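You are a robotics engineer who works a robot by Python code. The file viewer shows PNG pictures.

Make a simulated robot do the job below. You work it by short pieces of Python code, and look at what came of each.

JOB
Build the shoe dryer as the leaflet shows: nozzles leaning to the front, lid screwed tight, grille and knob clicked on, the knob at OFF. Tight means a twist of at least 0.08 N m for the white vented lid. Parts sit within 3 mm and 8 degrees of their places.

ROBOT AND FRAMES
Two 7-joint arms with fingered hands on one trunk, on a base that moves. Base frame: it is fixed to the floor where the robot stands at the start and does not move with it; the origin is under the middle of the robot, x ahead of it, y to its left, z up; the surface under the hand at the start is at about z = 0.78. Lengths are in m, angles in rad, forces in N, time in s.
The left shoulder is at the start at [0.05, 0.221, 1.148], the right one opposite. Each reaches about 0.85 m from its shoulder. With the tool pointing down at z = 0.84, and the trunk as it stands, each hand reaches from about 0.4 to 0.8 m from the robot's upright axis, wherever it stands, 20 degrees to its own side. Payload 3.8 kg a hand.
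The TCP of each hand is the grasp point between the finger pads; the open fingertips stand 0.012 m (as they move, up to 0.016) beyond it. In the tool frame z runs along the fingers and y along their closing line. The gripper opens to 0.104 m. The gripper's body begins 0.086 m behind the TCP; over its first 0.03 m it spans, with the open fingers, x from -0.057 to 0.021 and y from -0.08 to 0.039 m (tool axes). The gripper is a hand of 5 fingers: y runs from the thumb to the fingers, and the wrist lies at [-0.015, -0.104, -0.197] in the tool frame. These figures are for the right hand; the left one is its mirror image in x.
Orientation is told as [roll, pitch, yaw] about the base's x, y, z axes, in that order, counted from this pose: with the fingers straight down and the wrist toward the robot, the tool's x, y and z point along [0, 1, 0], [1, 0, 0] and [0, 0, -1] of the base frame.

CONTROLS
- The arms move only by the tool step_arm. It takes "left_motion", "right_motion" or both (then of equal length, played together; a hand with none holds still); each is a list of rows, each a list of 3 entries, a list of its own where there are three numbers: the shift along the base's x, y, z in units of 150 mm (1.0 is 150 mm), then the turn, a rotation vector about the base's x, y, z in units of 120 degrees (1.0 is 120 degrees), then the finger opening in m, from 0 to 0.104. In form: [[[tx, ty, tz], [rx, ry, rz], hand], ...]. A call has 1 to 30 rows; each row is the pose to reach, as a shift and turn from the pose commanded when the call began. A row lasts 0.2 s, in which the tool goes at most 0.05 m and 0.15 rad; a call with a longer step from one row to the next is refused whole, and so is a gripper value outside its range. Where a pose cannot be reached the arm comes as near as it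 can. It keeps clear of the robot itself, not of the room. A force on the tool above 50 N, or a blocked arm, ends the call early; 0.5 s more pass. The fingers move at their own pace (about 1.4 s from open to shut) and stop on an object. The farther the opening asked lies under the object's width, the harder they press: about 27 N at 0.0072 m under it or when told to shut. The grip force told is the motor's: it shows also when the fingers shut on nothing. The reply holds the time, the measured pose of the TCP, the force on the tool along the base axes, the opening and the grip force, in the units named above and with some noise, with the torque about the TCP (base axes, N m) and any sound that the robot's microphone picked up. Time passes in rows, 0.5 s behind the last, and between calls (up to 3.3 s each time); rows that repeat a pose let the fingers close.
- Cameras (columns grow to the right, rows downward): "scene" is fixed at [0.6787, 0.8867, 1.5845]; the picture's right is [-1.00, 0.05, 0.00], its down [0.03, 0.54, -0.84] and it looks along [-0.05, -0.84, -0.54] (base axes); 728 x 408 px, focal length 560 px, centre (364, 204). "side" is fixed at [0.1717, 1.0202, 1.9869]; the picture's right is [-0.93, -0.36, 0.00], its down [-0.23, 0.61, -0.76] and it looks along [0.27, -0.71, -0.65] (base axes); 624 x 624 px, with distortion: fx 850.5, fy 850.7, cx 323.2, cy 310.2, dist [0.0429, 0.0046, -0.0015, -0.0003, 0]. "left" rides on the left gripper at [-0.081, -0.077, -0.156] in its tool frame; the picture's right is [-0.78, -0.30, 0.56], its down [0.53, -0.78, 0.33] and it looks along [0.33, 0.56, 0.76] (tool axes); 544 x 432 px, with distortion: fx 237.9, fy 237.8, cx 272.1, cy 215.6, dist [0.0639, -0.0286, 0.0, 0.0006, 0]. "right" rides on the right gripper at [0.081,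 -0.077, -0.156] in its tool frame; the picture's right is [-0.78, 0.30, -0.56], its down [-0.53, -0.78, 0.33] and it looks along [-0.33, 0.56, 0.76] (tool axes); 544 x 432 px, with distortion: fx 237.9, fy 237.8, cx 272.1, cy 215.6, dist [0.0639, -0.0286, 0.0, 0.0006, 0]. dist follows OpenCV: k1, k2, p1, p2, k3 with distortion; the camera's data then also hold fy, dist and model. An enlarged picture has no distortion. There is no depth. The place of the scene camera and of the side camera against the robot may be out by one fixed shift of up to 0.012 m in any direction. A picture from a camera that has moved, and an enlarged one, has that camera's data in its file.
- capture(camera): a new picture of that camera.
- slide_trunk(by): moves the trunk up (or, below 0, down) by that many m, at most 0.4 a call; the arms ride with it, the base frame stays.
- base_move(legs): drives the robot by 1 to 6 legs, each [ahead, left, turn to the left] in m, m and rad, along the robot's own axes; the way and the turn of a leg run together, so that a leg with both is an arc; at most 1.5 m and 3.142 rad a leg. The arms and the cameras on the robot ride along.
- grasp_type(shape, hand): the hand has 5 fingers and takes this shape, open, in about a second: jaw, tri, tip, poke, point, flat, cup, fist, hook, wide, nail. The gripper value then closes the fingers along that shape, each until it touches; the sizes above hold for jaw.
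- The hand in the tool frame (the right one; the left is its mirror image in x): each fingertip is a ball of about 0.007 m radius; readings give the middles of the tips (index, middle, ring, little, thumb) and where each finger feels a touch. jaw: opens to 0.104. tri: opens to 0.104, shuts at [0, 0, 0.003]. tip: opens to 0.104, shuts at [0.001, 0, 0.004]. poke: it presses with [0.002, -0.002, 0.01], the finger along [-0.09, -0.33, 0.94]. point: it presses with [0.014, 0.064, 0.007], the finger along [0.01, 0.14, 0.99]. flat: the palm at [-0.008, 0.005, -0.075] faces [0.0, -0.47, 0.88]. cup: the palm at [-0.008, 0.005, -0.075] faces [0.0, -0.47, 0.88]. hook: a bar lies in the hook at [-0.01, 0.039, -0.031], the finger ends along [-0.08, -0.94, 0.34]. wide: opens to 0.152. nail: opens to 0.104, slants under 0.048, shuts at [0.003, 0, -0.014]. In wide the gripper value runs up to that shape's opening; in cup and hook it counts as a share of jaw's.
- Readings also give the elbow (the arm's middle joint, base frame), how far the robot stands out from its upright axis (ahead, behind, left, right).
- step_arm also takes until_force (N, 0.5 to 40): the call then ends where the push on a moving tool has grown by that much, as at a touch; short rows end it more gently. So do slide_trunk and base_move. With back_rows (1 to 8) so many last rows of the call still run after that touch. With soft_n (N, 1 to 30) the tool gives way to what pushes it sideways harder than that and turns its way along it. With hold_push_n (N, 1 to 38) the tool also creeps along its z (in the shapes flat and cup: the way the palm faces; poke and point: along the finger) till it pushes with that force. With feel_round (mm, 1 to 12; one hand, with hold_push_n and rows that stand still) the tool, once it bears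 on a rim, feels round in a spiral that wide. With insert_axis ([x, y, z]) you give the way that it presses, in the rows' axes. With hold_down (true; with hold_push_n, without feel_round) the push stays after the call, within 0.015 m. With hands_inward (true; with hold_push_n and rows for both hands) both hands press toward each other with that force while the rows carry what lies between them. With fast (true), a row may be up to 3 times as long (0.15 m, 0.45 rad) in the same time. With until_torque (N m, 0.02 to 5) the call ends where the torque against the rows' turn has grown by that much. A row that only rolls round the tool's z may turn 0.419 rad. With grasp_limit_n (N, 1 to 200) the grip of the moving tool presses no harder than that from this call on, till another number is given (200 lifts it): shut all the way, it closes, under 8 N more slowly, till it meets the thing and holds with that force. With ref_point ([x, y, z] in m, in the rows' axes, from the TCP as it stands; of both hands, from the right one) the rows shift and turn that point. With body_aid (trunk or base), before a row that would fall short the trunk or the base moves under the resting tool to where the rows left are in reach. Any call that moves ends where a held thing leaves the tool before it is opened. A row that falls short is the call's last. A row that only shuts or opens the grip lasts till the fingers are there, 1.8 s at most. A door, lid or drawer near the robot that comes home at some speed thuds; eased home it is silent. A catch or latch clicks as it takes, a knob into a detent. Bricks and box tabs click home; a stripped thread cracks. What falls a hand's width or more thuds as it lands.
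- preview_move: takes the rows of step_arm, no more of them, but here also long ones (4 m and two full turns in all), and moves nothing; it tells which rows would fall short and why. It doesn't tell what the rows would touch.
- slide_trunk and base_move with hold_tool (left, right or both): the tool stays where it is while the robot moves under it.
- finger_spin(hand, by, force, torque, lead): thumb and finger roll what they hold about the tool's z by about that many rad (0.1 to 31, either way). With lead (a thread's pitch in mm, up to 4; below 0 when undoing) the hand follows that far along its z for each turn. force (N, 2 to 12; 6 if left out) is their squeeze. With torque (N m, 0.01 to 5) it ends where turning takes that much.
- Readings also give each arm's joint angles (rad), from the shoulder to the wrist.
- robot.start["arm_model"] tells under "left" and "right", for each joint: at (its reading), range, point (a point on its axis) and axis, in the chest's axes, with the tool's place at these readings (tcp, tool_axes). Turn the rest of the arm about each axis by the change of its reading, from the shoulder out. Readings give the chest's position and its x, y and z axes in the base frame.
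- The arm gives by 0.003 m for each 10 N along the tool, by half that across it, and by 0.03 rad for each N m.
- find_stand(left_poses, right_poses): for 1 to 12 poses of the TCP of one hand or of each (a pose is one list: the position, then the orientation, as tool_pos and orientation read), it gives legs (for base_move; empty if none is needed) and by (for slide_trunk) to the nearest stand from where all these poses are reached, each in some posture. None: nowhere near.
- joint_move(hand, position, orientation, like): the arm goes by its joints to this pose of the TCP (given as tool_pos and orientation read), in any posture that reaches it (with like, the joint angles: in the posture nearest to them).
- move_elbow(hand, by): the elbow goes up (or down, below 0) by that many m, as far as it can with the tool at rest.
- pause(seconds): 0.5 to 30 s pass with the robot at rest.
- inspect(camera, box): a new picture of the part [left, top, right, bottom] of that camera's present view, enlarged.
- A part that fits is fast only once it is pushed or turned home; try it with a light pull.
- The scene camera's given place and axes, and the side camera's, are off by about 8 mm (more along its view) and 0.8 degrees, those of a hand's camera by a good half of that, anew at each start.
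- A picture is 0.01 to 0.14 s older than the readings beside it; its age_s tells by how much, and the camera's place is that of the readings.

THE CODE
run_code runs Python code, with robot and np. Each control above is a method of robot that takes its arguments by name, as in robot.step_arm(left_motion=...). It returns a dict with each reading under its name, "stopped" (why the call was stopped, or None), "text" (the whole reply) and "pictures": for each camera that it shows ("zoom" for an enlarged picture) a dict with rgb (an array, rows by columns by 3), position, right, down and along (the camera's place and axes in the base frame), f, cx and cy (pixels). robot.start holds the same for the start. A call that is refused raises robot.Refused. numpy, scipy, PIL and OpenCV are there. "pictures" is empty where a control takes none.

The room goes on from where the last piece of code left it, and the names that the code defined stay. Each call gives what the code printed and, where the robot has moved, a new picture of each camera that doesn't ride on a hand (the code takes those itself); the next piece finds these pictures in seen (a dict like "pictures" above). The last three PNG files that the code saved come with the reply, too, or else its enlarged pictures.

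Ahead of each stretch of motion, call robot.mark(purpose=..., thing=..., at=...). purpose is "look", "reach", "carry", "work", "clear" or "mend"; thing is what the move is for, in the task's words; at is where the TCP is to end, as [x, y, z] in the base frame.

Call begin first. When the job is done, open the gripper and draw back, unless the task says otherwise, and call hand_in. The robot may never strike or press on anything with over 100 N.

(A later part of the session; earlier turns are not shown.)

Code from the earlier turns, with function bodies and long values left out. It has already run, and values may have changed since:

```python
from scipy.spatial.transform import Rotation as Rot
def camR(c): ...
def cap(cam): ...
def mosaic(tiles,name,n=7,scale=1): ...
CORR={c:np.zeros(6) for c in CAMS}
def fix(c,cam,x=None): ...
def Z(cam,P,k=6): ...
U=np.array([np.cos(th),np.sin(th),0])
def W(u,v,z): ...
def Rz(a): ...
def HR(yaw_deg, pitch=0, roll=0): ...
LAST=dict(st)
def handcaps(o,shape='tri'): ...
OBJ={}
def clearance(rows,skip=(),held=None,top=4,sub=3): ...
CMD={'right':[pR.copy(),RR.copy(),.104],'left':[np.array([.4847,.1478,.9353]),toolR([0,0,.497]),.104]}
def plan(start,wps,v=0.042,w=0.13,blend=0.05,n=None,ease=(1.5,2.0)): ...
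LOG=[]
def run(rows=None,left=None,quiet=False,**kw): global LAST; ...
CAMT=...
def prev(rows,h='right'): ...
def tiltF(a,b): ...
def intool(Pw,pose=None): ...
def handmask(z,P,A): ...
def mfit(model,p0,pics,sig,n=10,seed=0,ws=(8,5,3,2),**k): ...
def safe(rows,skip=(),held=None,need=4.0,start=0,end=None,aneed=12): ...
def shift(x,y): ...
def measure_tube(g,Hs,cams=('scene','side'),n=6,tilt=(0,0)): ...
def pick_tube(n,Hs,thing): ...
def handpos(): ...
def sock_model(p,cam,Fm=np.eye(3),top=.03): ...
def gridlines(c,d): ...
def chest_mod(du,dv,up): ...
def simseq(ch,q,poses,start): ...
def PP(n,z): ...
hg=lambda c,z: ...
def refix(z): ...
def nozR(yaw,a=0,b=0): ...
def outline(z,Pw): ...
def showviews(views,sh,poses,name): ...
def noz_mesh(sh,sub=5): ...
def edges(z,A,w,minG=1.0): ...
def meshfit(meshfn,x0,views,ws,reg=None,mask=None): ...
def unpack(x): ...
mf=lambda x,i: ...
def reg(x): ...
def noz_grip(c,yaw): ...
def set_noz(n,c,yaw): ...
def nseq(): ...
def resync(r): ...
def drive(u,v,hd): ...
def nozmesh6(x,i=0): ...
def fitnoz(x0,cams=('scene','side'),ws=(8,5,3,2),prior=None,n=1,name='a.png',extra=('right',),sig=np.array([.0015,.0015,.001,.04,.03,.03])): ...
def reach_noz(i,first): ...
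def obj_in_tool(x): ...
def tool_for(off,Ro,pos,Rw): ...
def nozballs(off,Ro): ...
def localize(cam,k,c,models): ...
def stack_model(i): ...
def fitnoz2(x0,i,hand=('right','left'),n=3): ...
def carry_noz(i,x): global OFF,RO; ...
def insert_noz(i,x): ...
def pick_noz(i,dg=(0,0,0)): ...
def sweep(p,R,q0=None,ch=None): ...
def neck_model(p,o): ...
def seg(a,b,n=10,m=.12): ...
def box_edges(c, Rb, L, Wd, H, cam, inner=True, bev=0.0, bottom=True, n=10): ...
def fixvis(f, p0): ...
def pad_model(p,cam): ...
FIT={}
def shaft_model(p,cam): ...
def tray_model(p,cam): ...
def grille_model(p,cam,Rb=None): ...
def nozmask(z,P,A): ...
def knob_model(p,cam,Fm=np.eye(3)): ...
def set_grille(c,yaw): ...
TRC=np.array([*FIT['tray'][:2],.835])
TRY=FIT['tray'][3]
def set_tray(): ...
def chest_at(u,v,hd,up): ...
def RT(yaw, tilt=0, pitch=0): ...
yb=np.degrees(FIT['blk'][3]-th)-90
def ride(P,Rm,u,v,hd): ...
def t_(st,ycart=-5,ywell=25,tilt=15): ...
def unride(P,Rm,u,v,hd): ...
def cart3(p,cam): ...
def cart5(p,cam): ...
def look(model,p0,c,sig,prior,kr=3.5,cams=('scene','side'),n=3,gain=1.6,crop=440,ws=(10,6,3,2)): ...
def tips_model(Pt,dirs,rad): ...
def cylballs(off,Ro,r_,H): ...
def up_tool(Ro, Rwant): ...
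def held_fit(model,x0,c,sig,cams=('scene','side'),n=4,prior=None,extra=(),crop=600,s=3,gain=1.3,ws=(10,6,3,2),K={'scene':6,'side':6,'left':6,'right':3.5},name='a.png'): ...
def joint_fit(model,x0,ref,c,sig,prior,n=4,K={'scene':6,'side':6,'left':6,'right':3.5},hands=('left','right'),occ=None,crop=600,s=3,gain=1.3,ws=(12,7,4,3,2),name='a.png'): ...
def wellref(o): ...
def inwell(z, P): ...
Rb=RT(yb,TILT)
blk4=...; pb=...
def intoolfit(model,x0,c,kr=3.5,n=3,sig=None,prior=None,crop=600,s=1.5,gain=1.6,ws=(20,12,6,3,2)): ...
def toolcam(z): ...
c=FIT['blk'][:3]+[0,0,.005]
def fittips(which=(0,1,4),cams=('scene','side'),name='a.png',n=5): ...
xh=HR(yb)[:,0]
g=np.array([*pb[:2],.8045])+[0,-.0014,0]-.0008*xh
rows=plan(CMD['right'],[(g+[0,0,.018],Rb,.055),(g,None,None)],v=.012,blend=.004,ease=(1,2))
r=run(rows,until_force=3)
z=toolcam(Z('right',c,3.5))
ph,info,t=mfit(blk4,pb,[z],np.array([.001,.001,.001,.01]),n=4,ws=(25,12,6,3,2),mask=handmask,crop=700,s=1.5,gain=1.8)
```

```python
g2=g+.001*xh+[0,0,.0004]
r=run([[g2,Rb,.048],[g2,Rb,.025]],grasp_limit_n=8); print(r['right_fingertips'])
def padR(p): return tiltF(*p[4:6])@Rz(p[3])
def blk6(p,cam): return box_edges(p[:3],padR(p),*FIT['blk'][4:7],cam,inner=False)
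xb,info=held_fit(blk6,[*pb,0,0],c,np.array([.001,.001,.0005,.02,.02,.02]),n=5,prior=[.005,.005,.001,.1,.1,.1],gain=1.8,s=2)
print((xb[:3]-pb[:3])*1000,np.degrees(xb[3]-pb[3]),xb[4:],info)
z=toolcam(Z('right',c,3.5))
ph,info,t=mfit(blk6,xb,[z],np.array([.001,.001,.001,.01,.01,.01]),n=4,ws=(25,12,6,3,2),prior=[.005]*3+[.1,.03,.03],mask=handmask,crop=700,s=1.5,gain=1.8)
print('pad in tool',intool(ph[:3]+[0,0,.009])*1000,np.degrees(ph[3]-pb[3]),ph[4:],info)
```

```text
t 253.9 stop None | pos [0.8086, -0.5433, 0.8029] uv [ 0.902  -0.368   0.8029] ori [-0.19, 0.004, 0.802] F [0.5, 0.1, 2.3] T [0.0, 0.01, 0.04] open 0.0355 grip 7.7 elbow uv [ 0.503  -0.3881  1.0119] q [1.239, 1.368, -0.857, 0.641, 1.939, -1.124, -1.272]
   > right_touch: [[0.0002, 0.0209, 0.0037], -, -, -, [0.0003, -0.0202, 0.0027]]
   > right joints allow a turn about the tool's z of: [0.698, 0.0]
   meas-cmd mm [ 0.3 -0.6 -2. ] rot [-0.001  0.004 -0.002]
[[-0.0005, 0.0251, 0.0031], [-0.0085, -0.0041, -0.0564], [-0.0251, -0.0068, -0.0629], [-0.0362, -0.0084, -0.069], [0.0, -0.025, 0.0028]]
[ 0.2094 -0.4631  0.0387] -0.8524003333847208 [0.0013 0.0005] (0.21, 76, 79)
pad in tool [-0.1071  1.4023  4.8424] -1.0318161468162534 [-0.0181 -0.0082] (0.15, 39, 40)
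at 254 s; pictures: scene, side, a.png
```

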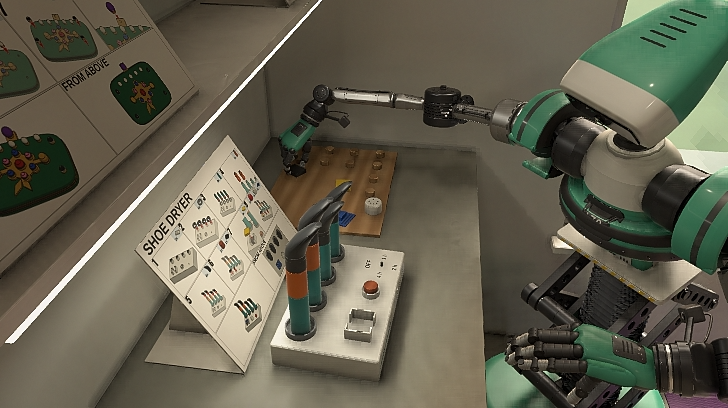

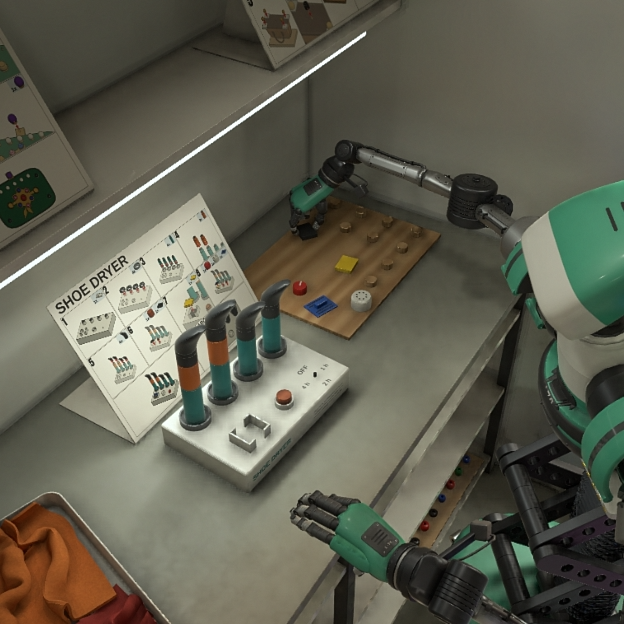

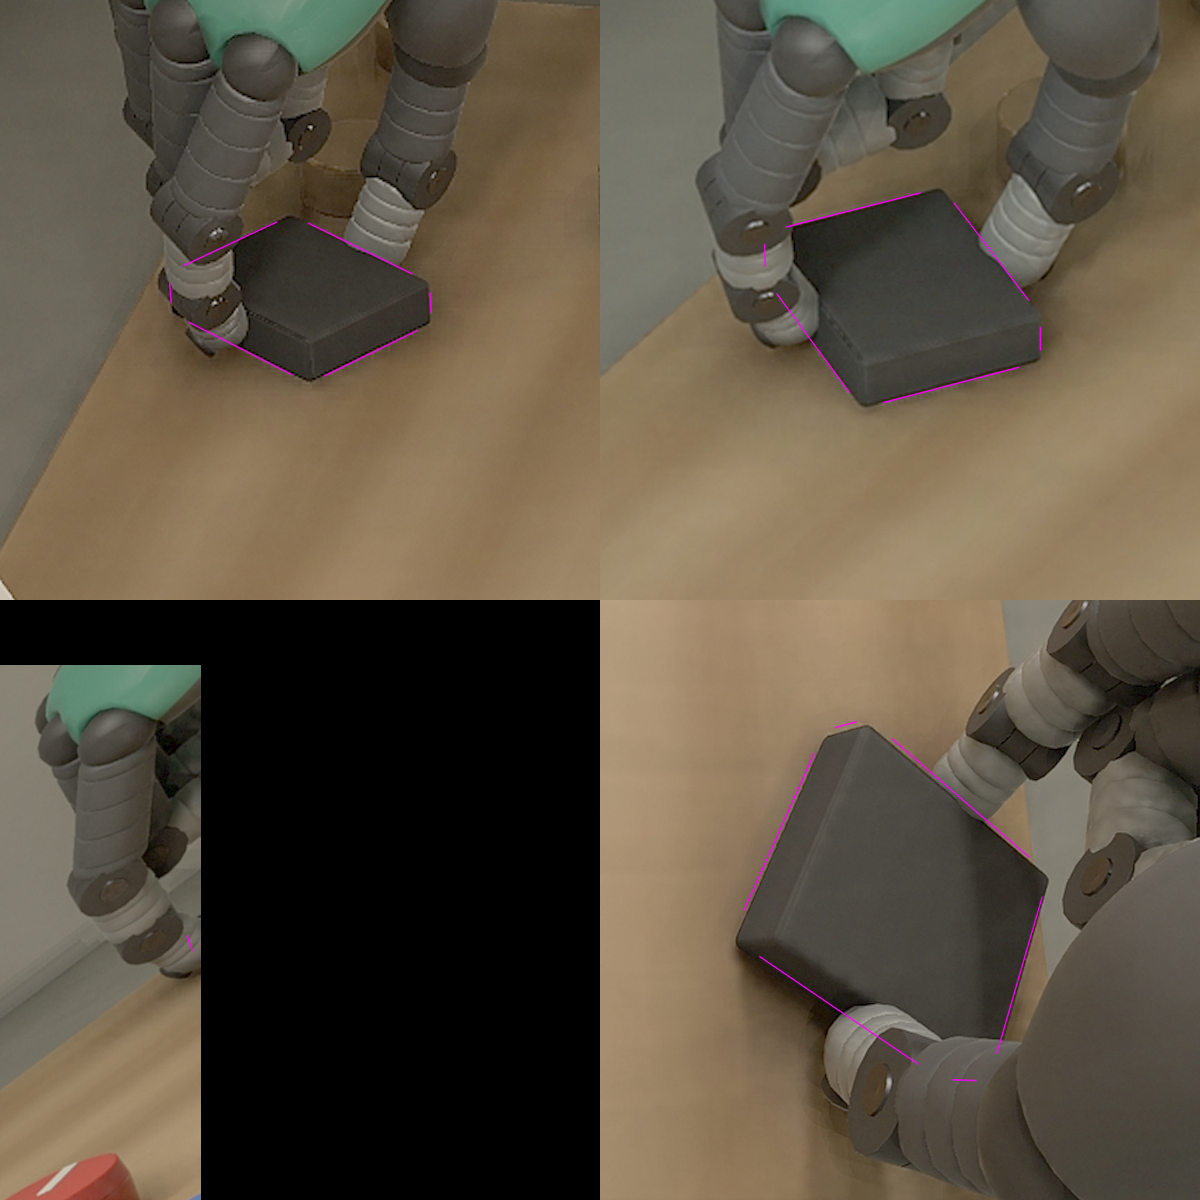

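```python
p,Rc,o=CMD['right']
OFF=Rc.T@(xb[:3]+[0,-.0012,.002]-p); RO=Rc.T@padR(xb); print(OFF*1000)
def boxballs(off,Ro,L,Wd,H,r_=.002):
    B=[]
    for a in np.linspace(-1,1,7):
        for b in np.linspace(-1,1,5):
            if abs(a)==1 or abs(b)==1:
                for z in (r_,H-r_): B.append([*(off+Ro@[a*(L/2-r_),b*(Wd/2-r_),z]),r_])
    return np.array(B)
OBJ.pop('blk',None)
H1,R1=tool_for(OFF,RO,TRC+[0,0,.032],Rz(TRY))
Rm=Rz(np.radians(18))@R1
rows=plan(CMD['right'],[(p+[0,0,.06],None,None),(W(.58,-.08,.915),Rm,None),(H1+[0,0,.025]-.02*U,R1,None),(H1,None,None)],blend=[.03,.10,.03],ease=(3,4),v=.04)
pv=prev(rows); print(pv); ok=safe(rows,held=boxballs(OFF,RO,.05,.04,.012),start=2); print(ok)
fin=[[*tool_for(OFF,RO,TRC+[0,0,dz],Rz(TRY)),.036] for dz in (.03,.02,.01,.001)]
print(clearance(fin), prev(rows+fin[-1:]))
```

```text
[ 1.8796 -0.0442 12.4649]
every row is in reach
n 25 hand [('tray', 9.4, 22), ('unit', 32.2, 22), ('cart', 37.0, 18), ('N4', 38.8, 15)] 
  arm0 ([('wall', 64, 8), ('N4', 108, 20), ('N3', 120, 24)], 'ikerr 0.0000 dmax 0.605', array([ 1.86,  0.14, -1.48,  1.09,  0.89, -1.85,  1.47]), array([ 0.496, -0.046,  1.048]), 86) 
  armP ([('wall', 62, 8), ('N4', 108, 20), ('N3', 119, 24)], 'ikerr 0.0000 dmax 0.605', array([ 1.79,  0.13, -1.36,  1.09,  0.76, -1.9 ,  1.43]), array([ 0.495, -0.044,  1.03 ]), 78)
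True
[('tray', np.float64(-0.8), 3), ('unit', np.float64(2.2), 3), ('ring1', np.float64(39.6), 3), ('T1', np.float64(41.4), 0)] every row is in reach
at 254 s; pictures: scene, side
```

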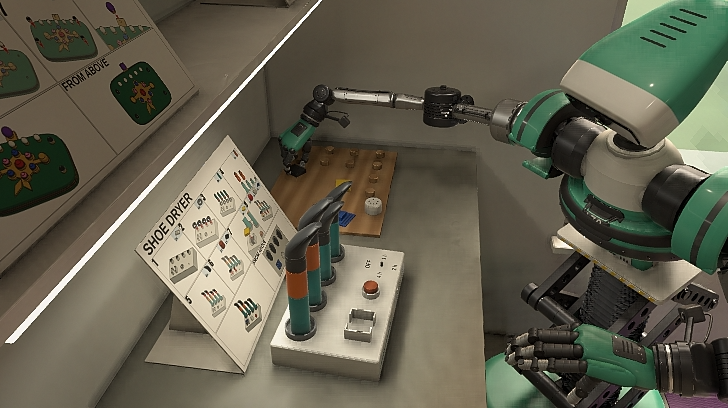

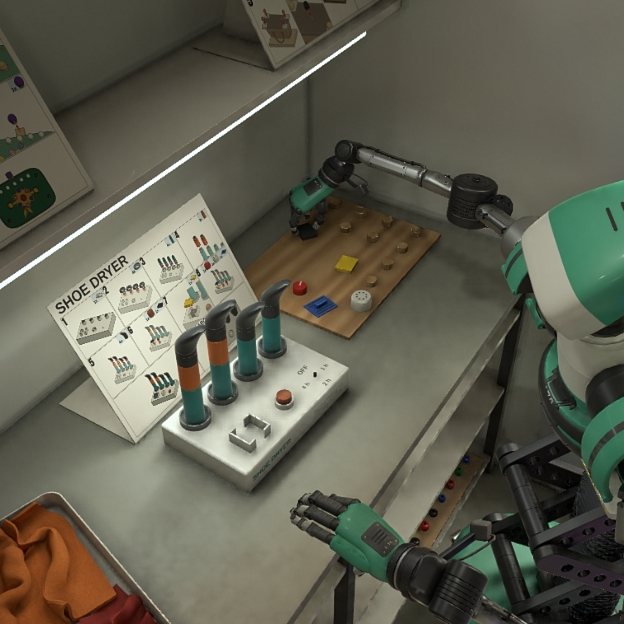

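```python
_hc=handcaps
def handcaps(o,shape='tri'):
    C=_hc(o,shape)
    if shape=='tip':
        t=o/2+.007; k=(.104-o)/.104; A=np.array
        ps=[A([.011,.031,-.08]),A([.0055,.047-.012*k,-.035]),A([.0025,.056-.036*k,-.012]),A([0,t,.0035])]
        for i,r_ in enumerate((.009,.009,.0075)): C[i]=(ps[i],ps[i+1],r_)
    return C
print(clearance(fin))
if ok and pv.startswith('every'):
    robot.mark(purpose='carry',thing='black pad',at=fin[-1][0].tolist()); r=run(rows); print(r['right_fingertips'])
    def trayref(o):
        c=TRC; Rb_=Rz(TRY); L,Wd,H,t,t2,g_=FIT['tray'][4:10]; P=lambda a,b,z:c+Rb_@np.array([a,b,z]); out=[]
        d=Rb_.T@(o-c)
        out+=[seg(P(L/2,-Wd/2,H),P(L/2,Wd/2,H),10,.05),seg(P(L/2-t,-Wd/2+t2,H),P(L/2-t,Wd/2-t2,H),10,.05),seg(P(L/2,-Wd/2,0),P(L/2,Wd/2,0),10,.05),seg(P(L/2,-Wd/2,0),P(L/2,-Wd/2,H),6)]
        for s in (-1,1):
            out+=[seg(P(s*g_/2,Wd/2,H),P(s*(L/2-t),Wd/2,H),5),seg(P(s*g_/2,Wd/2,0),P(s*g_/2,Wd/2,H),6),seg(P(s*g_/2,Wd/2,0),P(s*(L/2),Wd/2,0),5)]
        out+=[seg(P(g_/2,Wd/2-t2,H),P(L/2-t,Wd/2-t2,H),5),seg(P(-L/2,Wd/2,0),P(-L/2,Wd/2,H),6)]
        return out
    xb2=joint_fit(blk6,[*(TRC+[0,0,.031]),TRY,0,0],trayref,TRC+[0,0,.025],np.array([.0015,.0015,.0015,.02,.02,.02]),[.01,.01,.01,.2,.2,.2],n=6,s=2,gain=1.4,crop=640,K={'scene':6,'side':6,'left':6,'right':3})
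    print(Rz(TRY).T@(xb2[:3]-TRC)*1000,np.degrees(xb2[3]-TRY),xb2[4:])
```

```text
[('tray', np.float64(1.6), 3), ('unit', np.float64(2.9), 3), ('ring1', np.float64(40.9), 3), ('T1', np.float64(41.9), 0)]
t 259.4 stop None | pos [0.6466, 0.1251, 0.8771] uv [0.6078 0.2536 0.8771] ori [-0.196, 0.002, -0.229] F [0.7, 0.5, -0.2] T [0.03, -0.04, 0.02] open 0.0347 grip 8.1 elbow uv [ 0.498  -0.0484  1.0763] q [1.953, 0.148, -1.663, 1.089, 1.066, -1.765, 1.529]
   > right_touch: [[-0.0006, 0.0203, 0.0039], -, -, -, [0.0001, -0.0197, 0.0026]]
   > right joints allow a turn about the tool's z of: [0.524, -2.269]
   meas-cmd mm [-1.  -2.5 -2.5] rot [-0.002  0.002  0.   ]
[[0.0, 0.0237, 0.0042], [-0.009, -0.0026, -0.0595], [-0.0254, -0.0045, -0.0644], [-0.0367, -0.0064, -0.0705], [0.0008, -0.0248, 0.0025]]
  cam shifts [ 0.1 -0.9  0.6 -0.7  0.5 -0.8] (0.24, 253, 266)
[ 0.3101 -0.91   29.7986] 0.289618610597708 [-0.0047  0.0019]
at 259 s; pictures: scene, side, a.png
```

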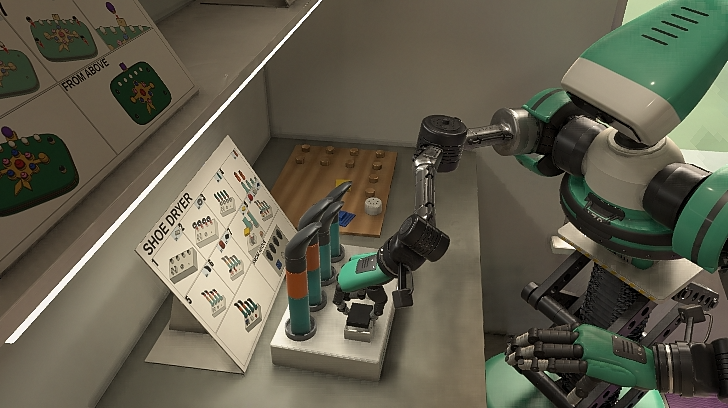

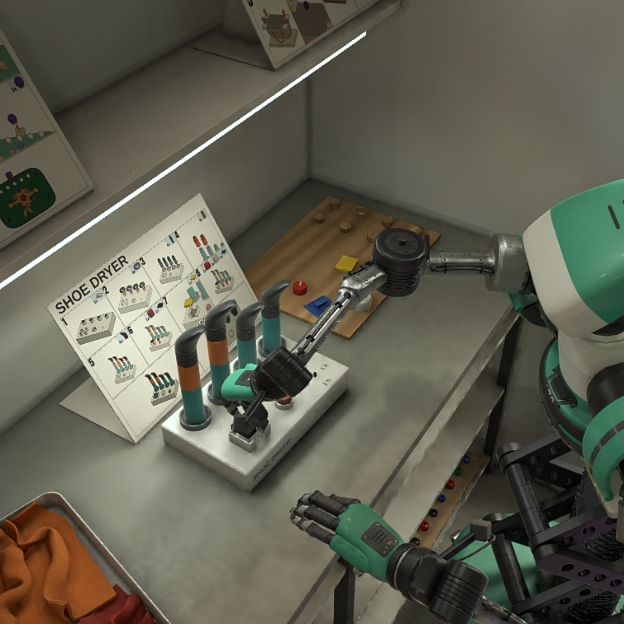

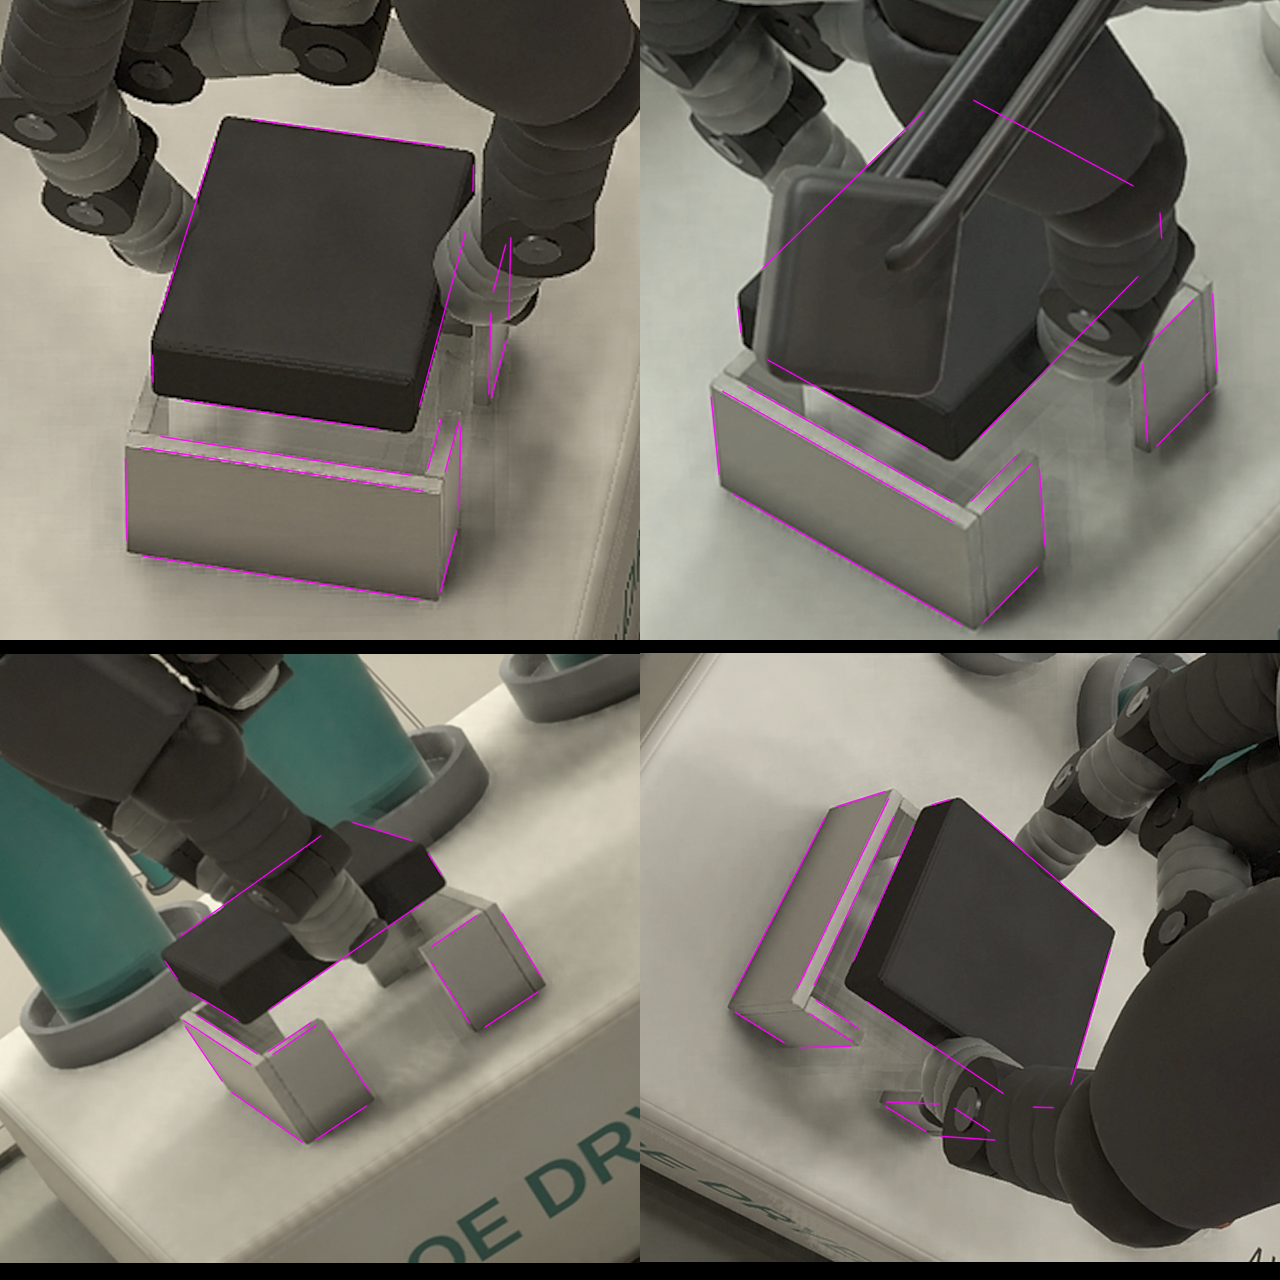

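```python
def place_pad(xb2,zs,thing,f=4):
    p,Rc,o=CMD['right']; off=Rc.T@(xb2[:3]-p); Ro=Rc.T@padR(xb2)
    rows=[[*tool_for(off,Ro,TRC+[0,0,dz],Rz(TRY)),o] for dz in zs]
    robot.mark(purpose='carry',thing=thing,at=rows[-1][0].tolist()); return run(rows,until_force=f)
r=place_pad(xb2,(.028,.025,.021,.016,.011,.006,.002,.0003),'black pad')
def intray(z,P):
    # hide points whose sight line passes through a tray wall
    o=z['position']; Rb_=Rz(TRY); ss=np.linspace(.002,.06,90); d=o-P; d/=np.linalg.norm(d,axis=1)[:,None]
    Q=(P[:,None,:]+d[:,None,:]*ss[None,:,None]-TRC)@Rb_; a,b,h=np.abs(Q[...,0]),np.abs(Q[...,1]),Q[...,2]
    return ~((h<.0235)&(a<.029)&(b<.024)&((a>.0257)|((b>.0207)&(a>.0117)))).any(1)
xb3=joint_fit(blk6,[*(TRC+[0,0,.0005]),TRY,0,0],trayref,TRC+[0,0,.015],np.array([.0005,.0005,.001,.01,.01,.01]),[.003,.003,.01,.05,.1,.1],n=3,s=2,gain=1.4,crop=640,K={'scene':6,'side':6,'left':6,'right':3},occ=intray,ws=(6,4,3,2))
print(Rz(TRY).T@(xb3[:3]-TRC)*1000,np.degrees(xb3[3]-TRY),xb3[4:])
```

```text
resynced right
t 261.4 stop stopped in row 7 (right hand): the force on the tool changed by as much as was asked; the commanded pose now lies on the row's line, as far along as the tool got | pos [0.6463, 0.1269, 0.8573] uv [0.6071 0.2553 0.8573] ori [-0.185, 0.004, -0.238] F [0.0, 0.5, 0.4] T [0.02, 0.01, 0.0] open 0.0319 grip 7.7 elbow uv [ 0.4943 -0.049   1.067 ] q [1.916, 0.152, -1.665, 1.098, 1.042, -1.747, 1.562]
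   > right_touch: [[0.0003, 0.0202, 0.0031], -, -, -, [-0.0006, -0.0203, 0.0021]]
   > right joints allow a turn about the tool's z of: [0.524, -2.269]
   > stopped in row 7 (right hand): the force on the tool changed by as much as was asked; the commanded pose now lies on the row's line, as far along as the tool got
   meas-cmd mm [0. 0. 0.] rot [0. 0. 0.]
  cam shifts [ 0.8 -1.3  0.5 -0.8 -0.  -0.2] (0.3, 129, 155)
[ 0.9502 -1.6137 -0.2853] 3.25176808179951 [-0.1109 -0.0212]
at 261 s; pictures: scene, side, a.png
```

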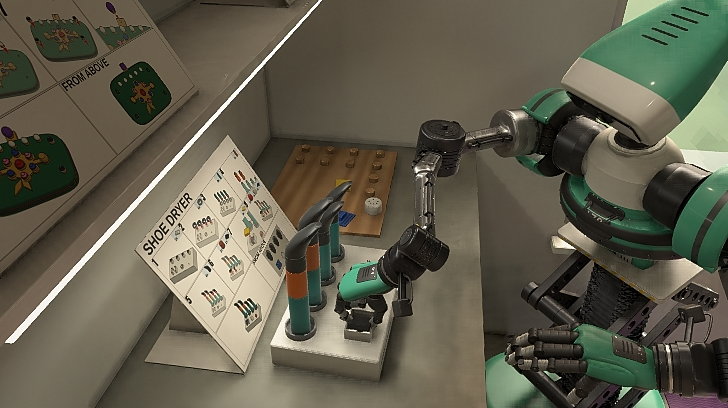

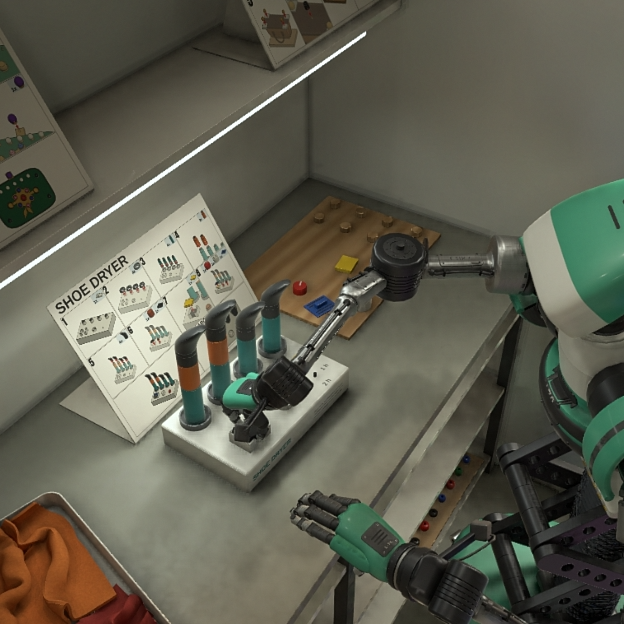

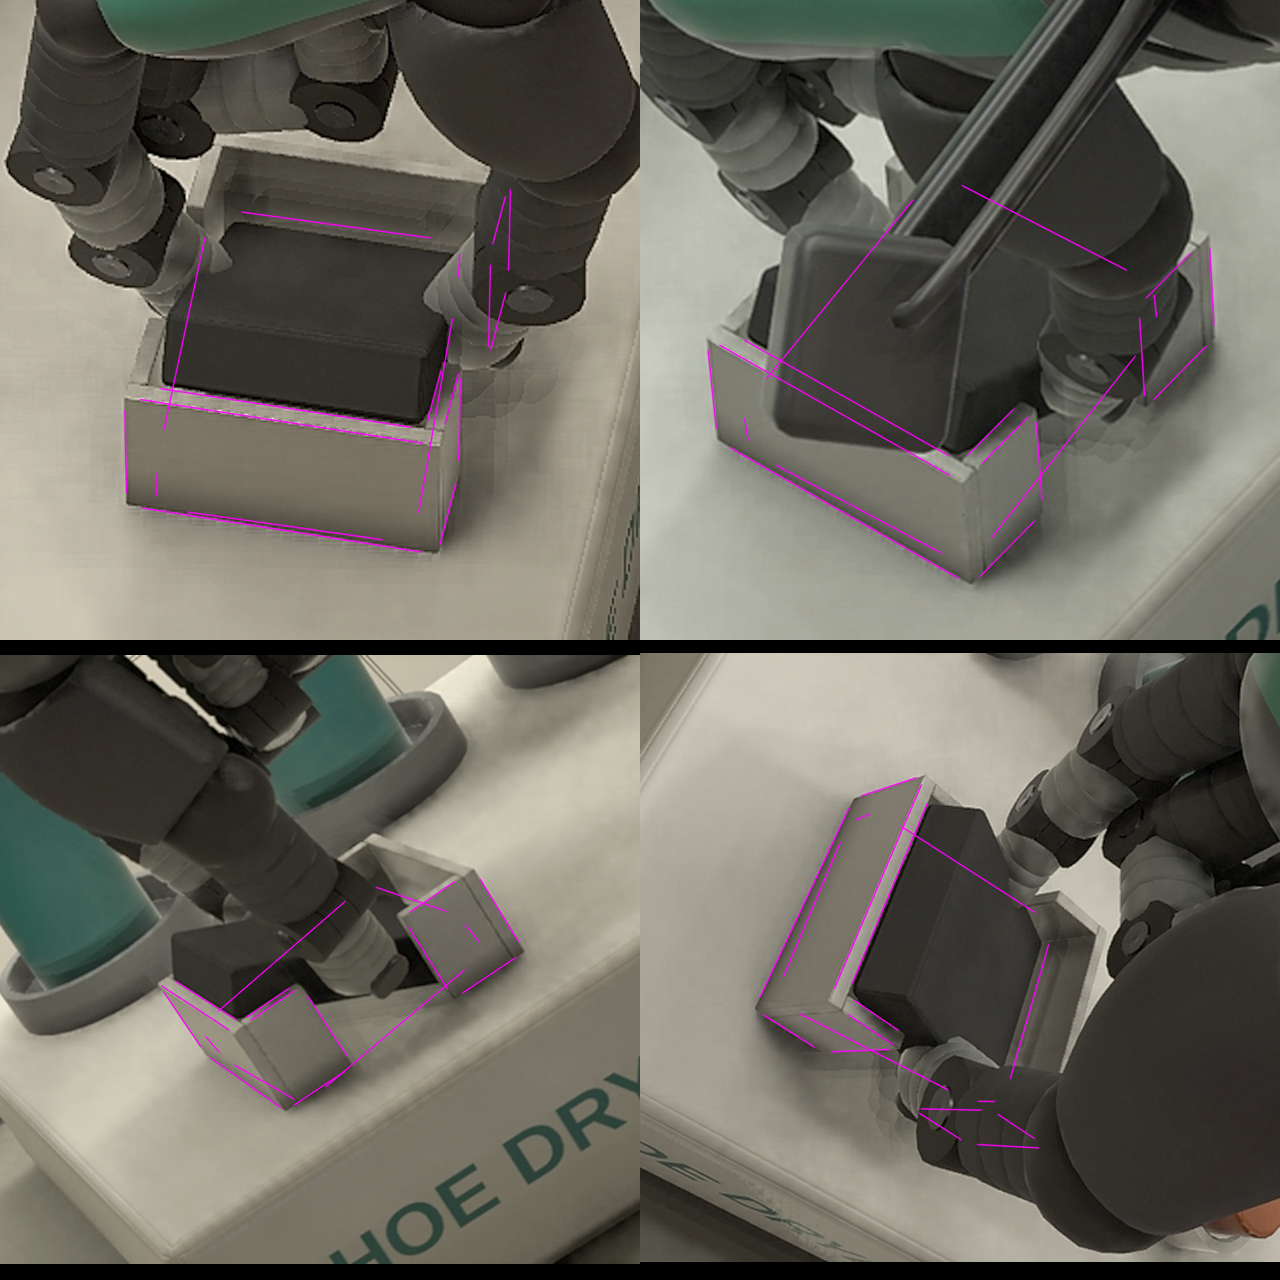

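```python
def padR2(p): return Rz(p[3])@Rot.from_euler('yx',[-p[4],p[5]]).as_matrix()   # p[4]>0: left (+) end up
def blk6b(p,cam): return box_edges(p[:3],padR2(p),*FIT['blk'][4:7],cam,inner=False)
xt=joint_fit(blk6b,[*(TRC+Rz(TRY)@[.003,0,.0115]),TRY,.47,0],trayref,TRC+[0,0,.018],np.array([.001,.001,.001,.01,.03,.01]),[.005,.005,.01,.05,.2,.1],n=8,s=2.8,gain=1.5,crop=720,K={'scene':6,'side':6,'left':6,'right':3.5},occ=intray,ws=(10,6,4,3,2))
print(Rz(TRY).T@(xt[:3]-TRC)*1000,np.degrees(xt[3]-TRY),np.degrees(xt[4:]))
for a in (-1,1):
    for b in (-1,1):
        print(a,b,[np.round(Rz(TRY).T@(xt[:3]+padR2(xt)@[a*.025,b*.02,h]-TRC)*1000,1) for h in (-.00035,.0116)])
print('tool',Rz(TRY).T@(CMD['right'][0]-TRC)*1000)
```

```text
cam shifts [ 0.2 -1.   0.8 -0.8 -0.2 -0.5] (0.25, 197, 212)
[ 4.4439  0.7246 12.039 ] -0.25768840893249234 [27.2141  0.108 ]
-1 -1 [array([-17.7, -19.2,   0.3]), array([-23.2, -19.1,  10.9])]
-1 1 [array([-17.5,  20.8,   0.3]), array([-23. ,  20.9,  11. ])]
1 -1 [array([ 26.7, -19.4,  23.1]), array([ 21.3, -19.4,  33.8])]
1 1 [array([26.9, 20.6, 23.2]), array([21.5, 20.6, 33.8])]
tool [-0.4466  1.0366 22.3   ]
at 261 s; pictures: a.png
```

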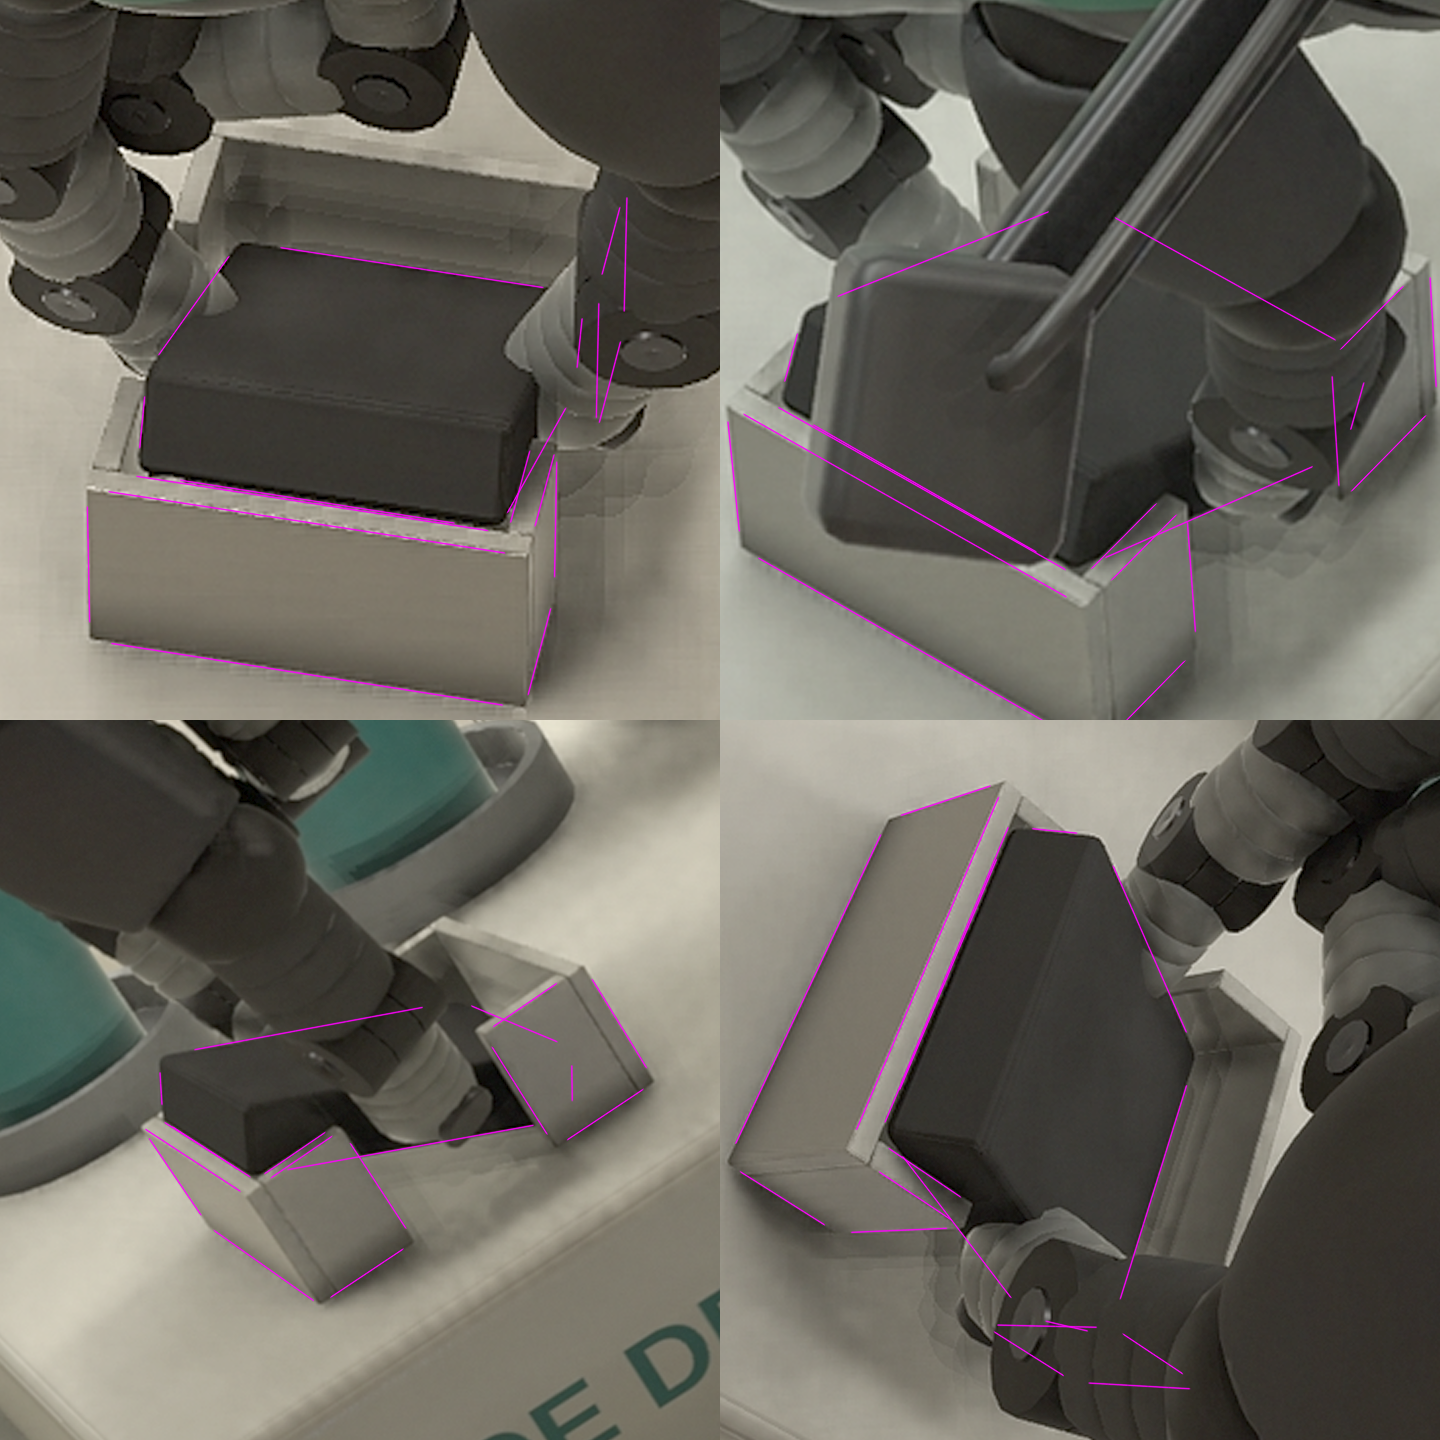

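```python
p,Rc,o=CMD['right']; Rt=Rz(TRY); Pp=p+Rc@[0,0,.0033]
def about(da,db,dz,deg):
    Q=Rot.from_rotvec(Rt[:,1]*np.radians(deg)).as_matrix(); Rn=Q@Rc
    return [Pp+Rt@np.array([da,db,dz])*.001-Rn@[0,0,.0033],Rn,o]
print('left end goes',(Rot.from_rotvec(Rt[:,1]*.1).as_matrix()@Rt[:,0])[2])
rows=[about(*a) for a in [(-1.6,-.4,.8,0),(-2.7,-.7,.8,1.5),(-2.4,-.7,0,6),(-2.1,-.7,-1.8,6),(-1.8,-.7,-3.5,4.5),(-1.6,-.7,-5.2,2.5),(-1.5,-.7,-7,1),(-1.3,-.7,-8.6,0),(-1.0,-.7,-9.8,0)]]
robot.mark(purpose='mend',thing='black pad',at=rows[-1][0].tolist()); r=run(rows,until_force=5)
xt2=joint_fit(blk6b,[*(TRC+[0,0,.001]),TRY,.02,0],trayref,TRC+[0,0,.015],np.array([.001,.001,.002,.01,.08,.01]),[.005,.005,.01,.05,.3,.1],n=8,s=2.8,gain=1.5,crop=720,K={'scene':6,'side':6,'left':6,'right':3.5},occ=intray,ws=(10,6,4,3,2))
print(Rz(TRY).T@(xt2[:3]-TRC)*1000,np.degrees(xt2[3]-TRY),np.degrees(xt2[4:]))
```

```text
left end goes -0.09983341664682813
t 263.5 stop None | pos [0.6464, 0.1264, 0.8472] uv [0.6073 0.2549 0.8472] ori [-0.183, 0.004, -0.238] F [-0.3, 1.4, 2.3] T [-0.03, -0.01, 0.04] open 0.0322 grip 8.2 elbow uv [ 0.4998 -0.0489  1.0576] q [1.895, 0.159, -1.663, 1.11, 1.026, -1.74, 1.574]
   > right_touch: [[-0.0002, 0.0196, 0.0043], -, -, -, [0.0004, -0.0195, 0.0018]]
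   > right joints allow a turn about the tool's z of: [0.524, -2.269]
   meas-cmd mm [-0.3  0.6 -0.3] rot [ 0.002 -0.    -0.   ]
  cam shifts [ 0.5 -1.1  0.6 -0.7 -0.1 -0.6] (0.25, 165, 173)
[-0.3251  0.6993  0.6737] 0.40274450707656906 [0.6637 0.1944]
at 264 s; pictures: scene, side, a.png
```

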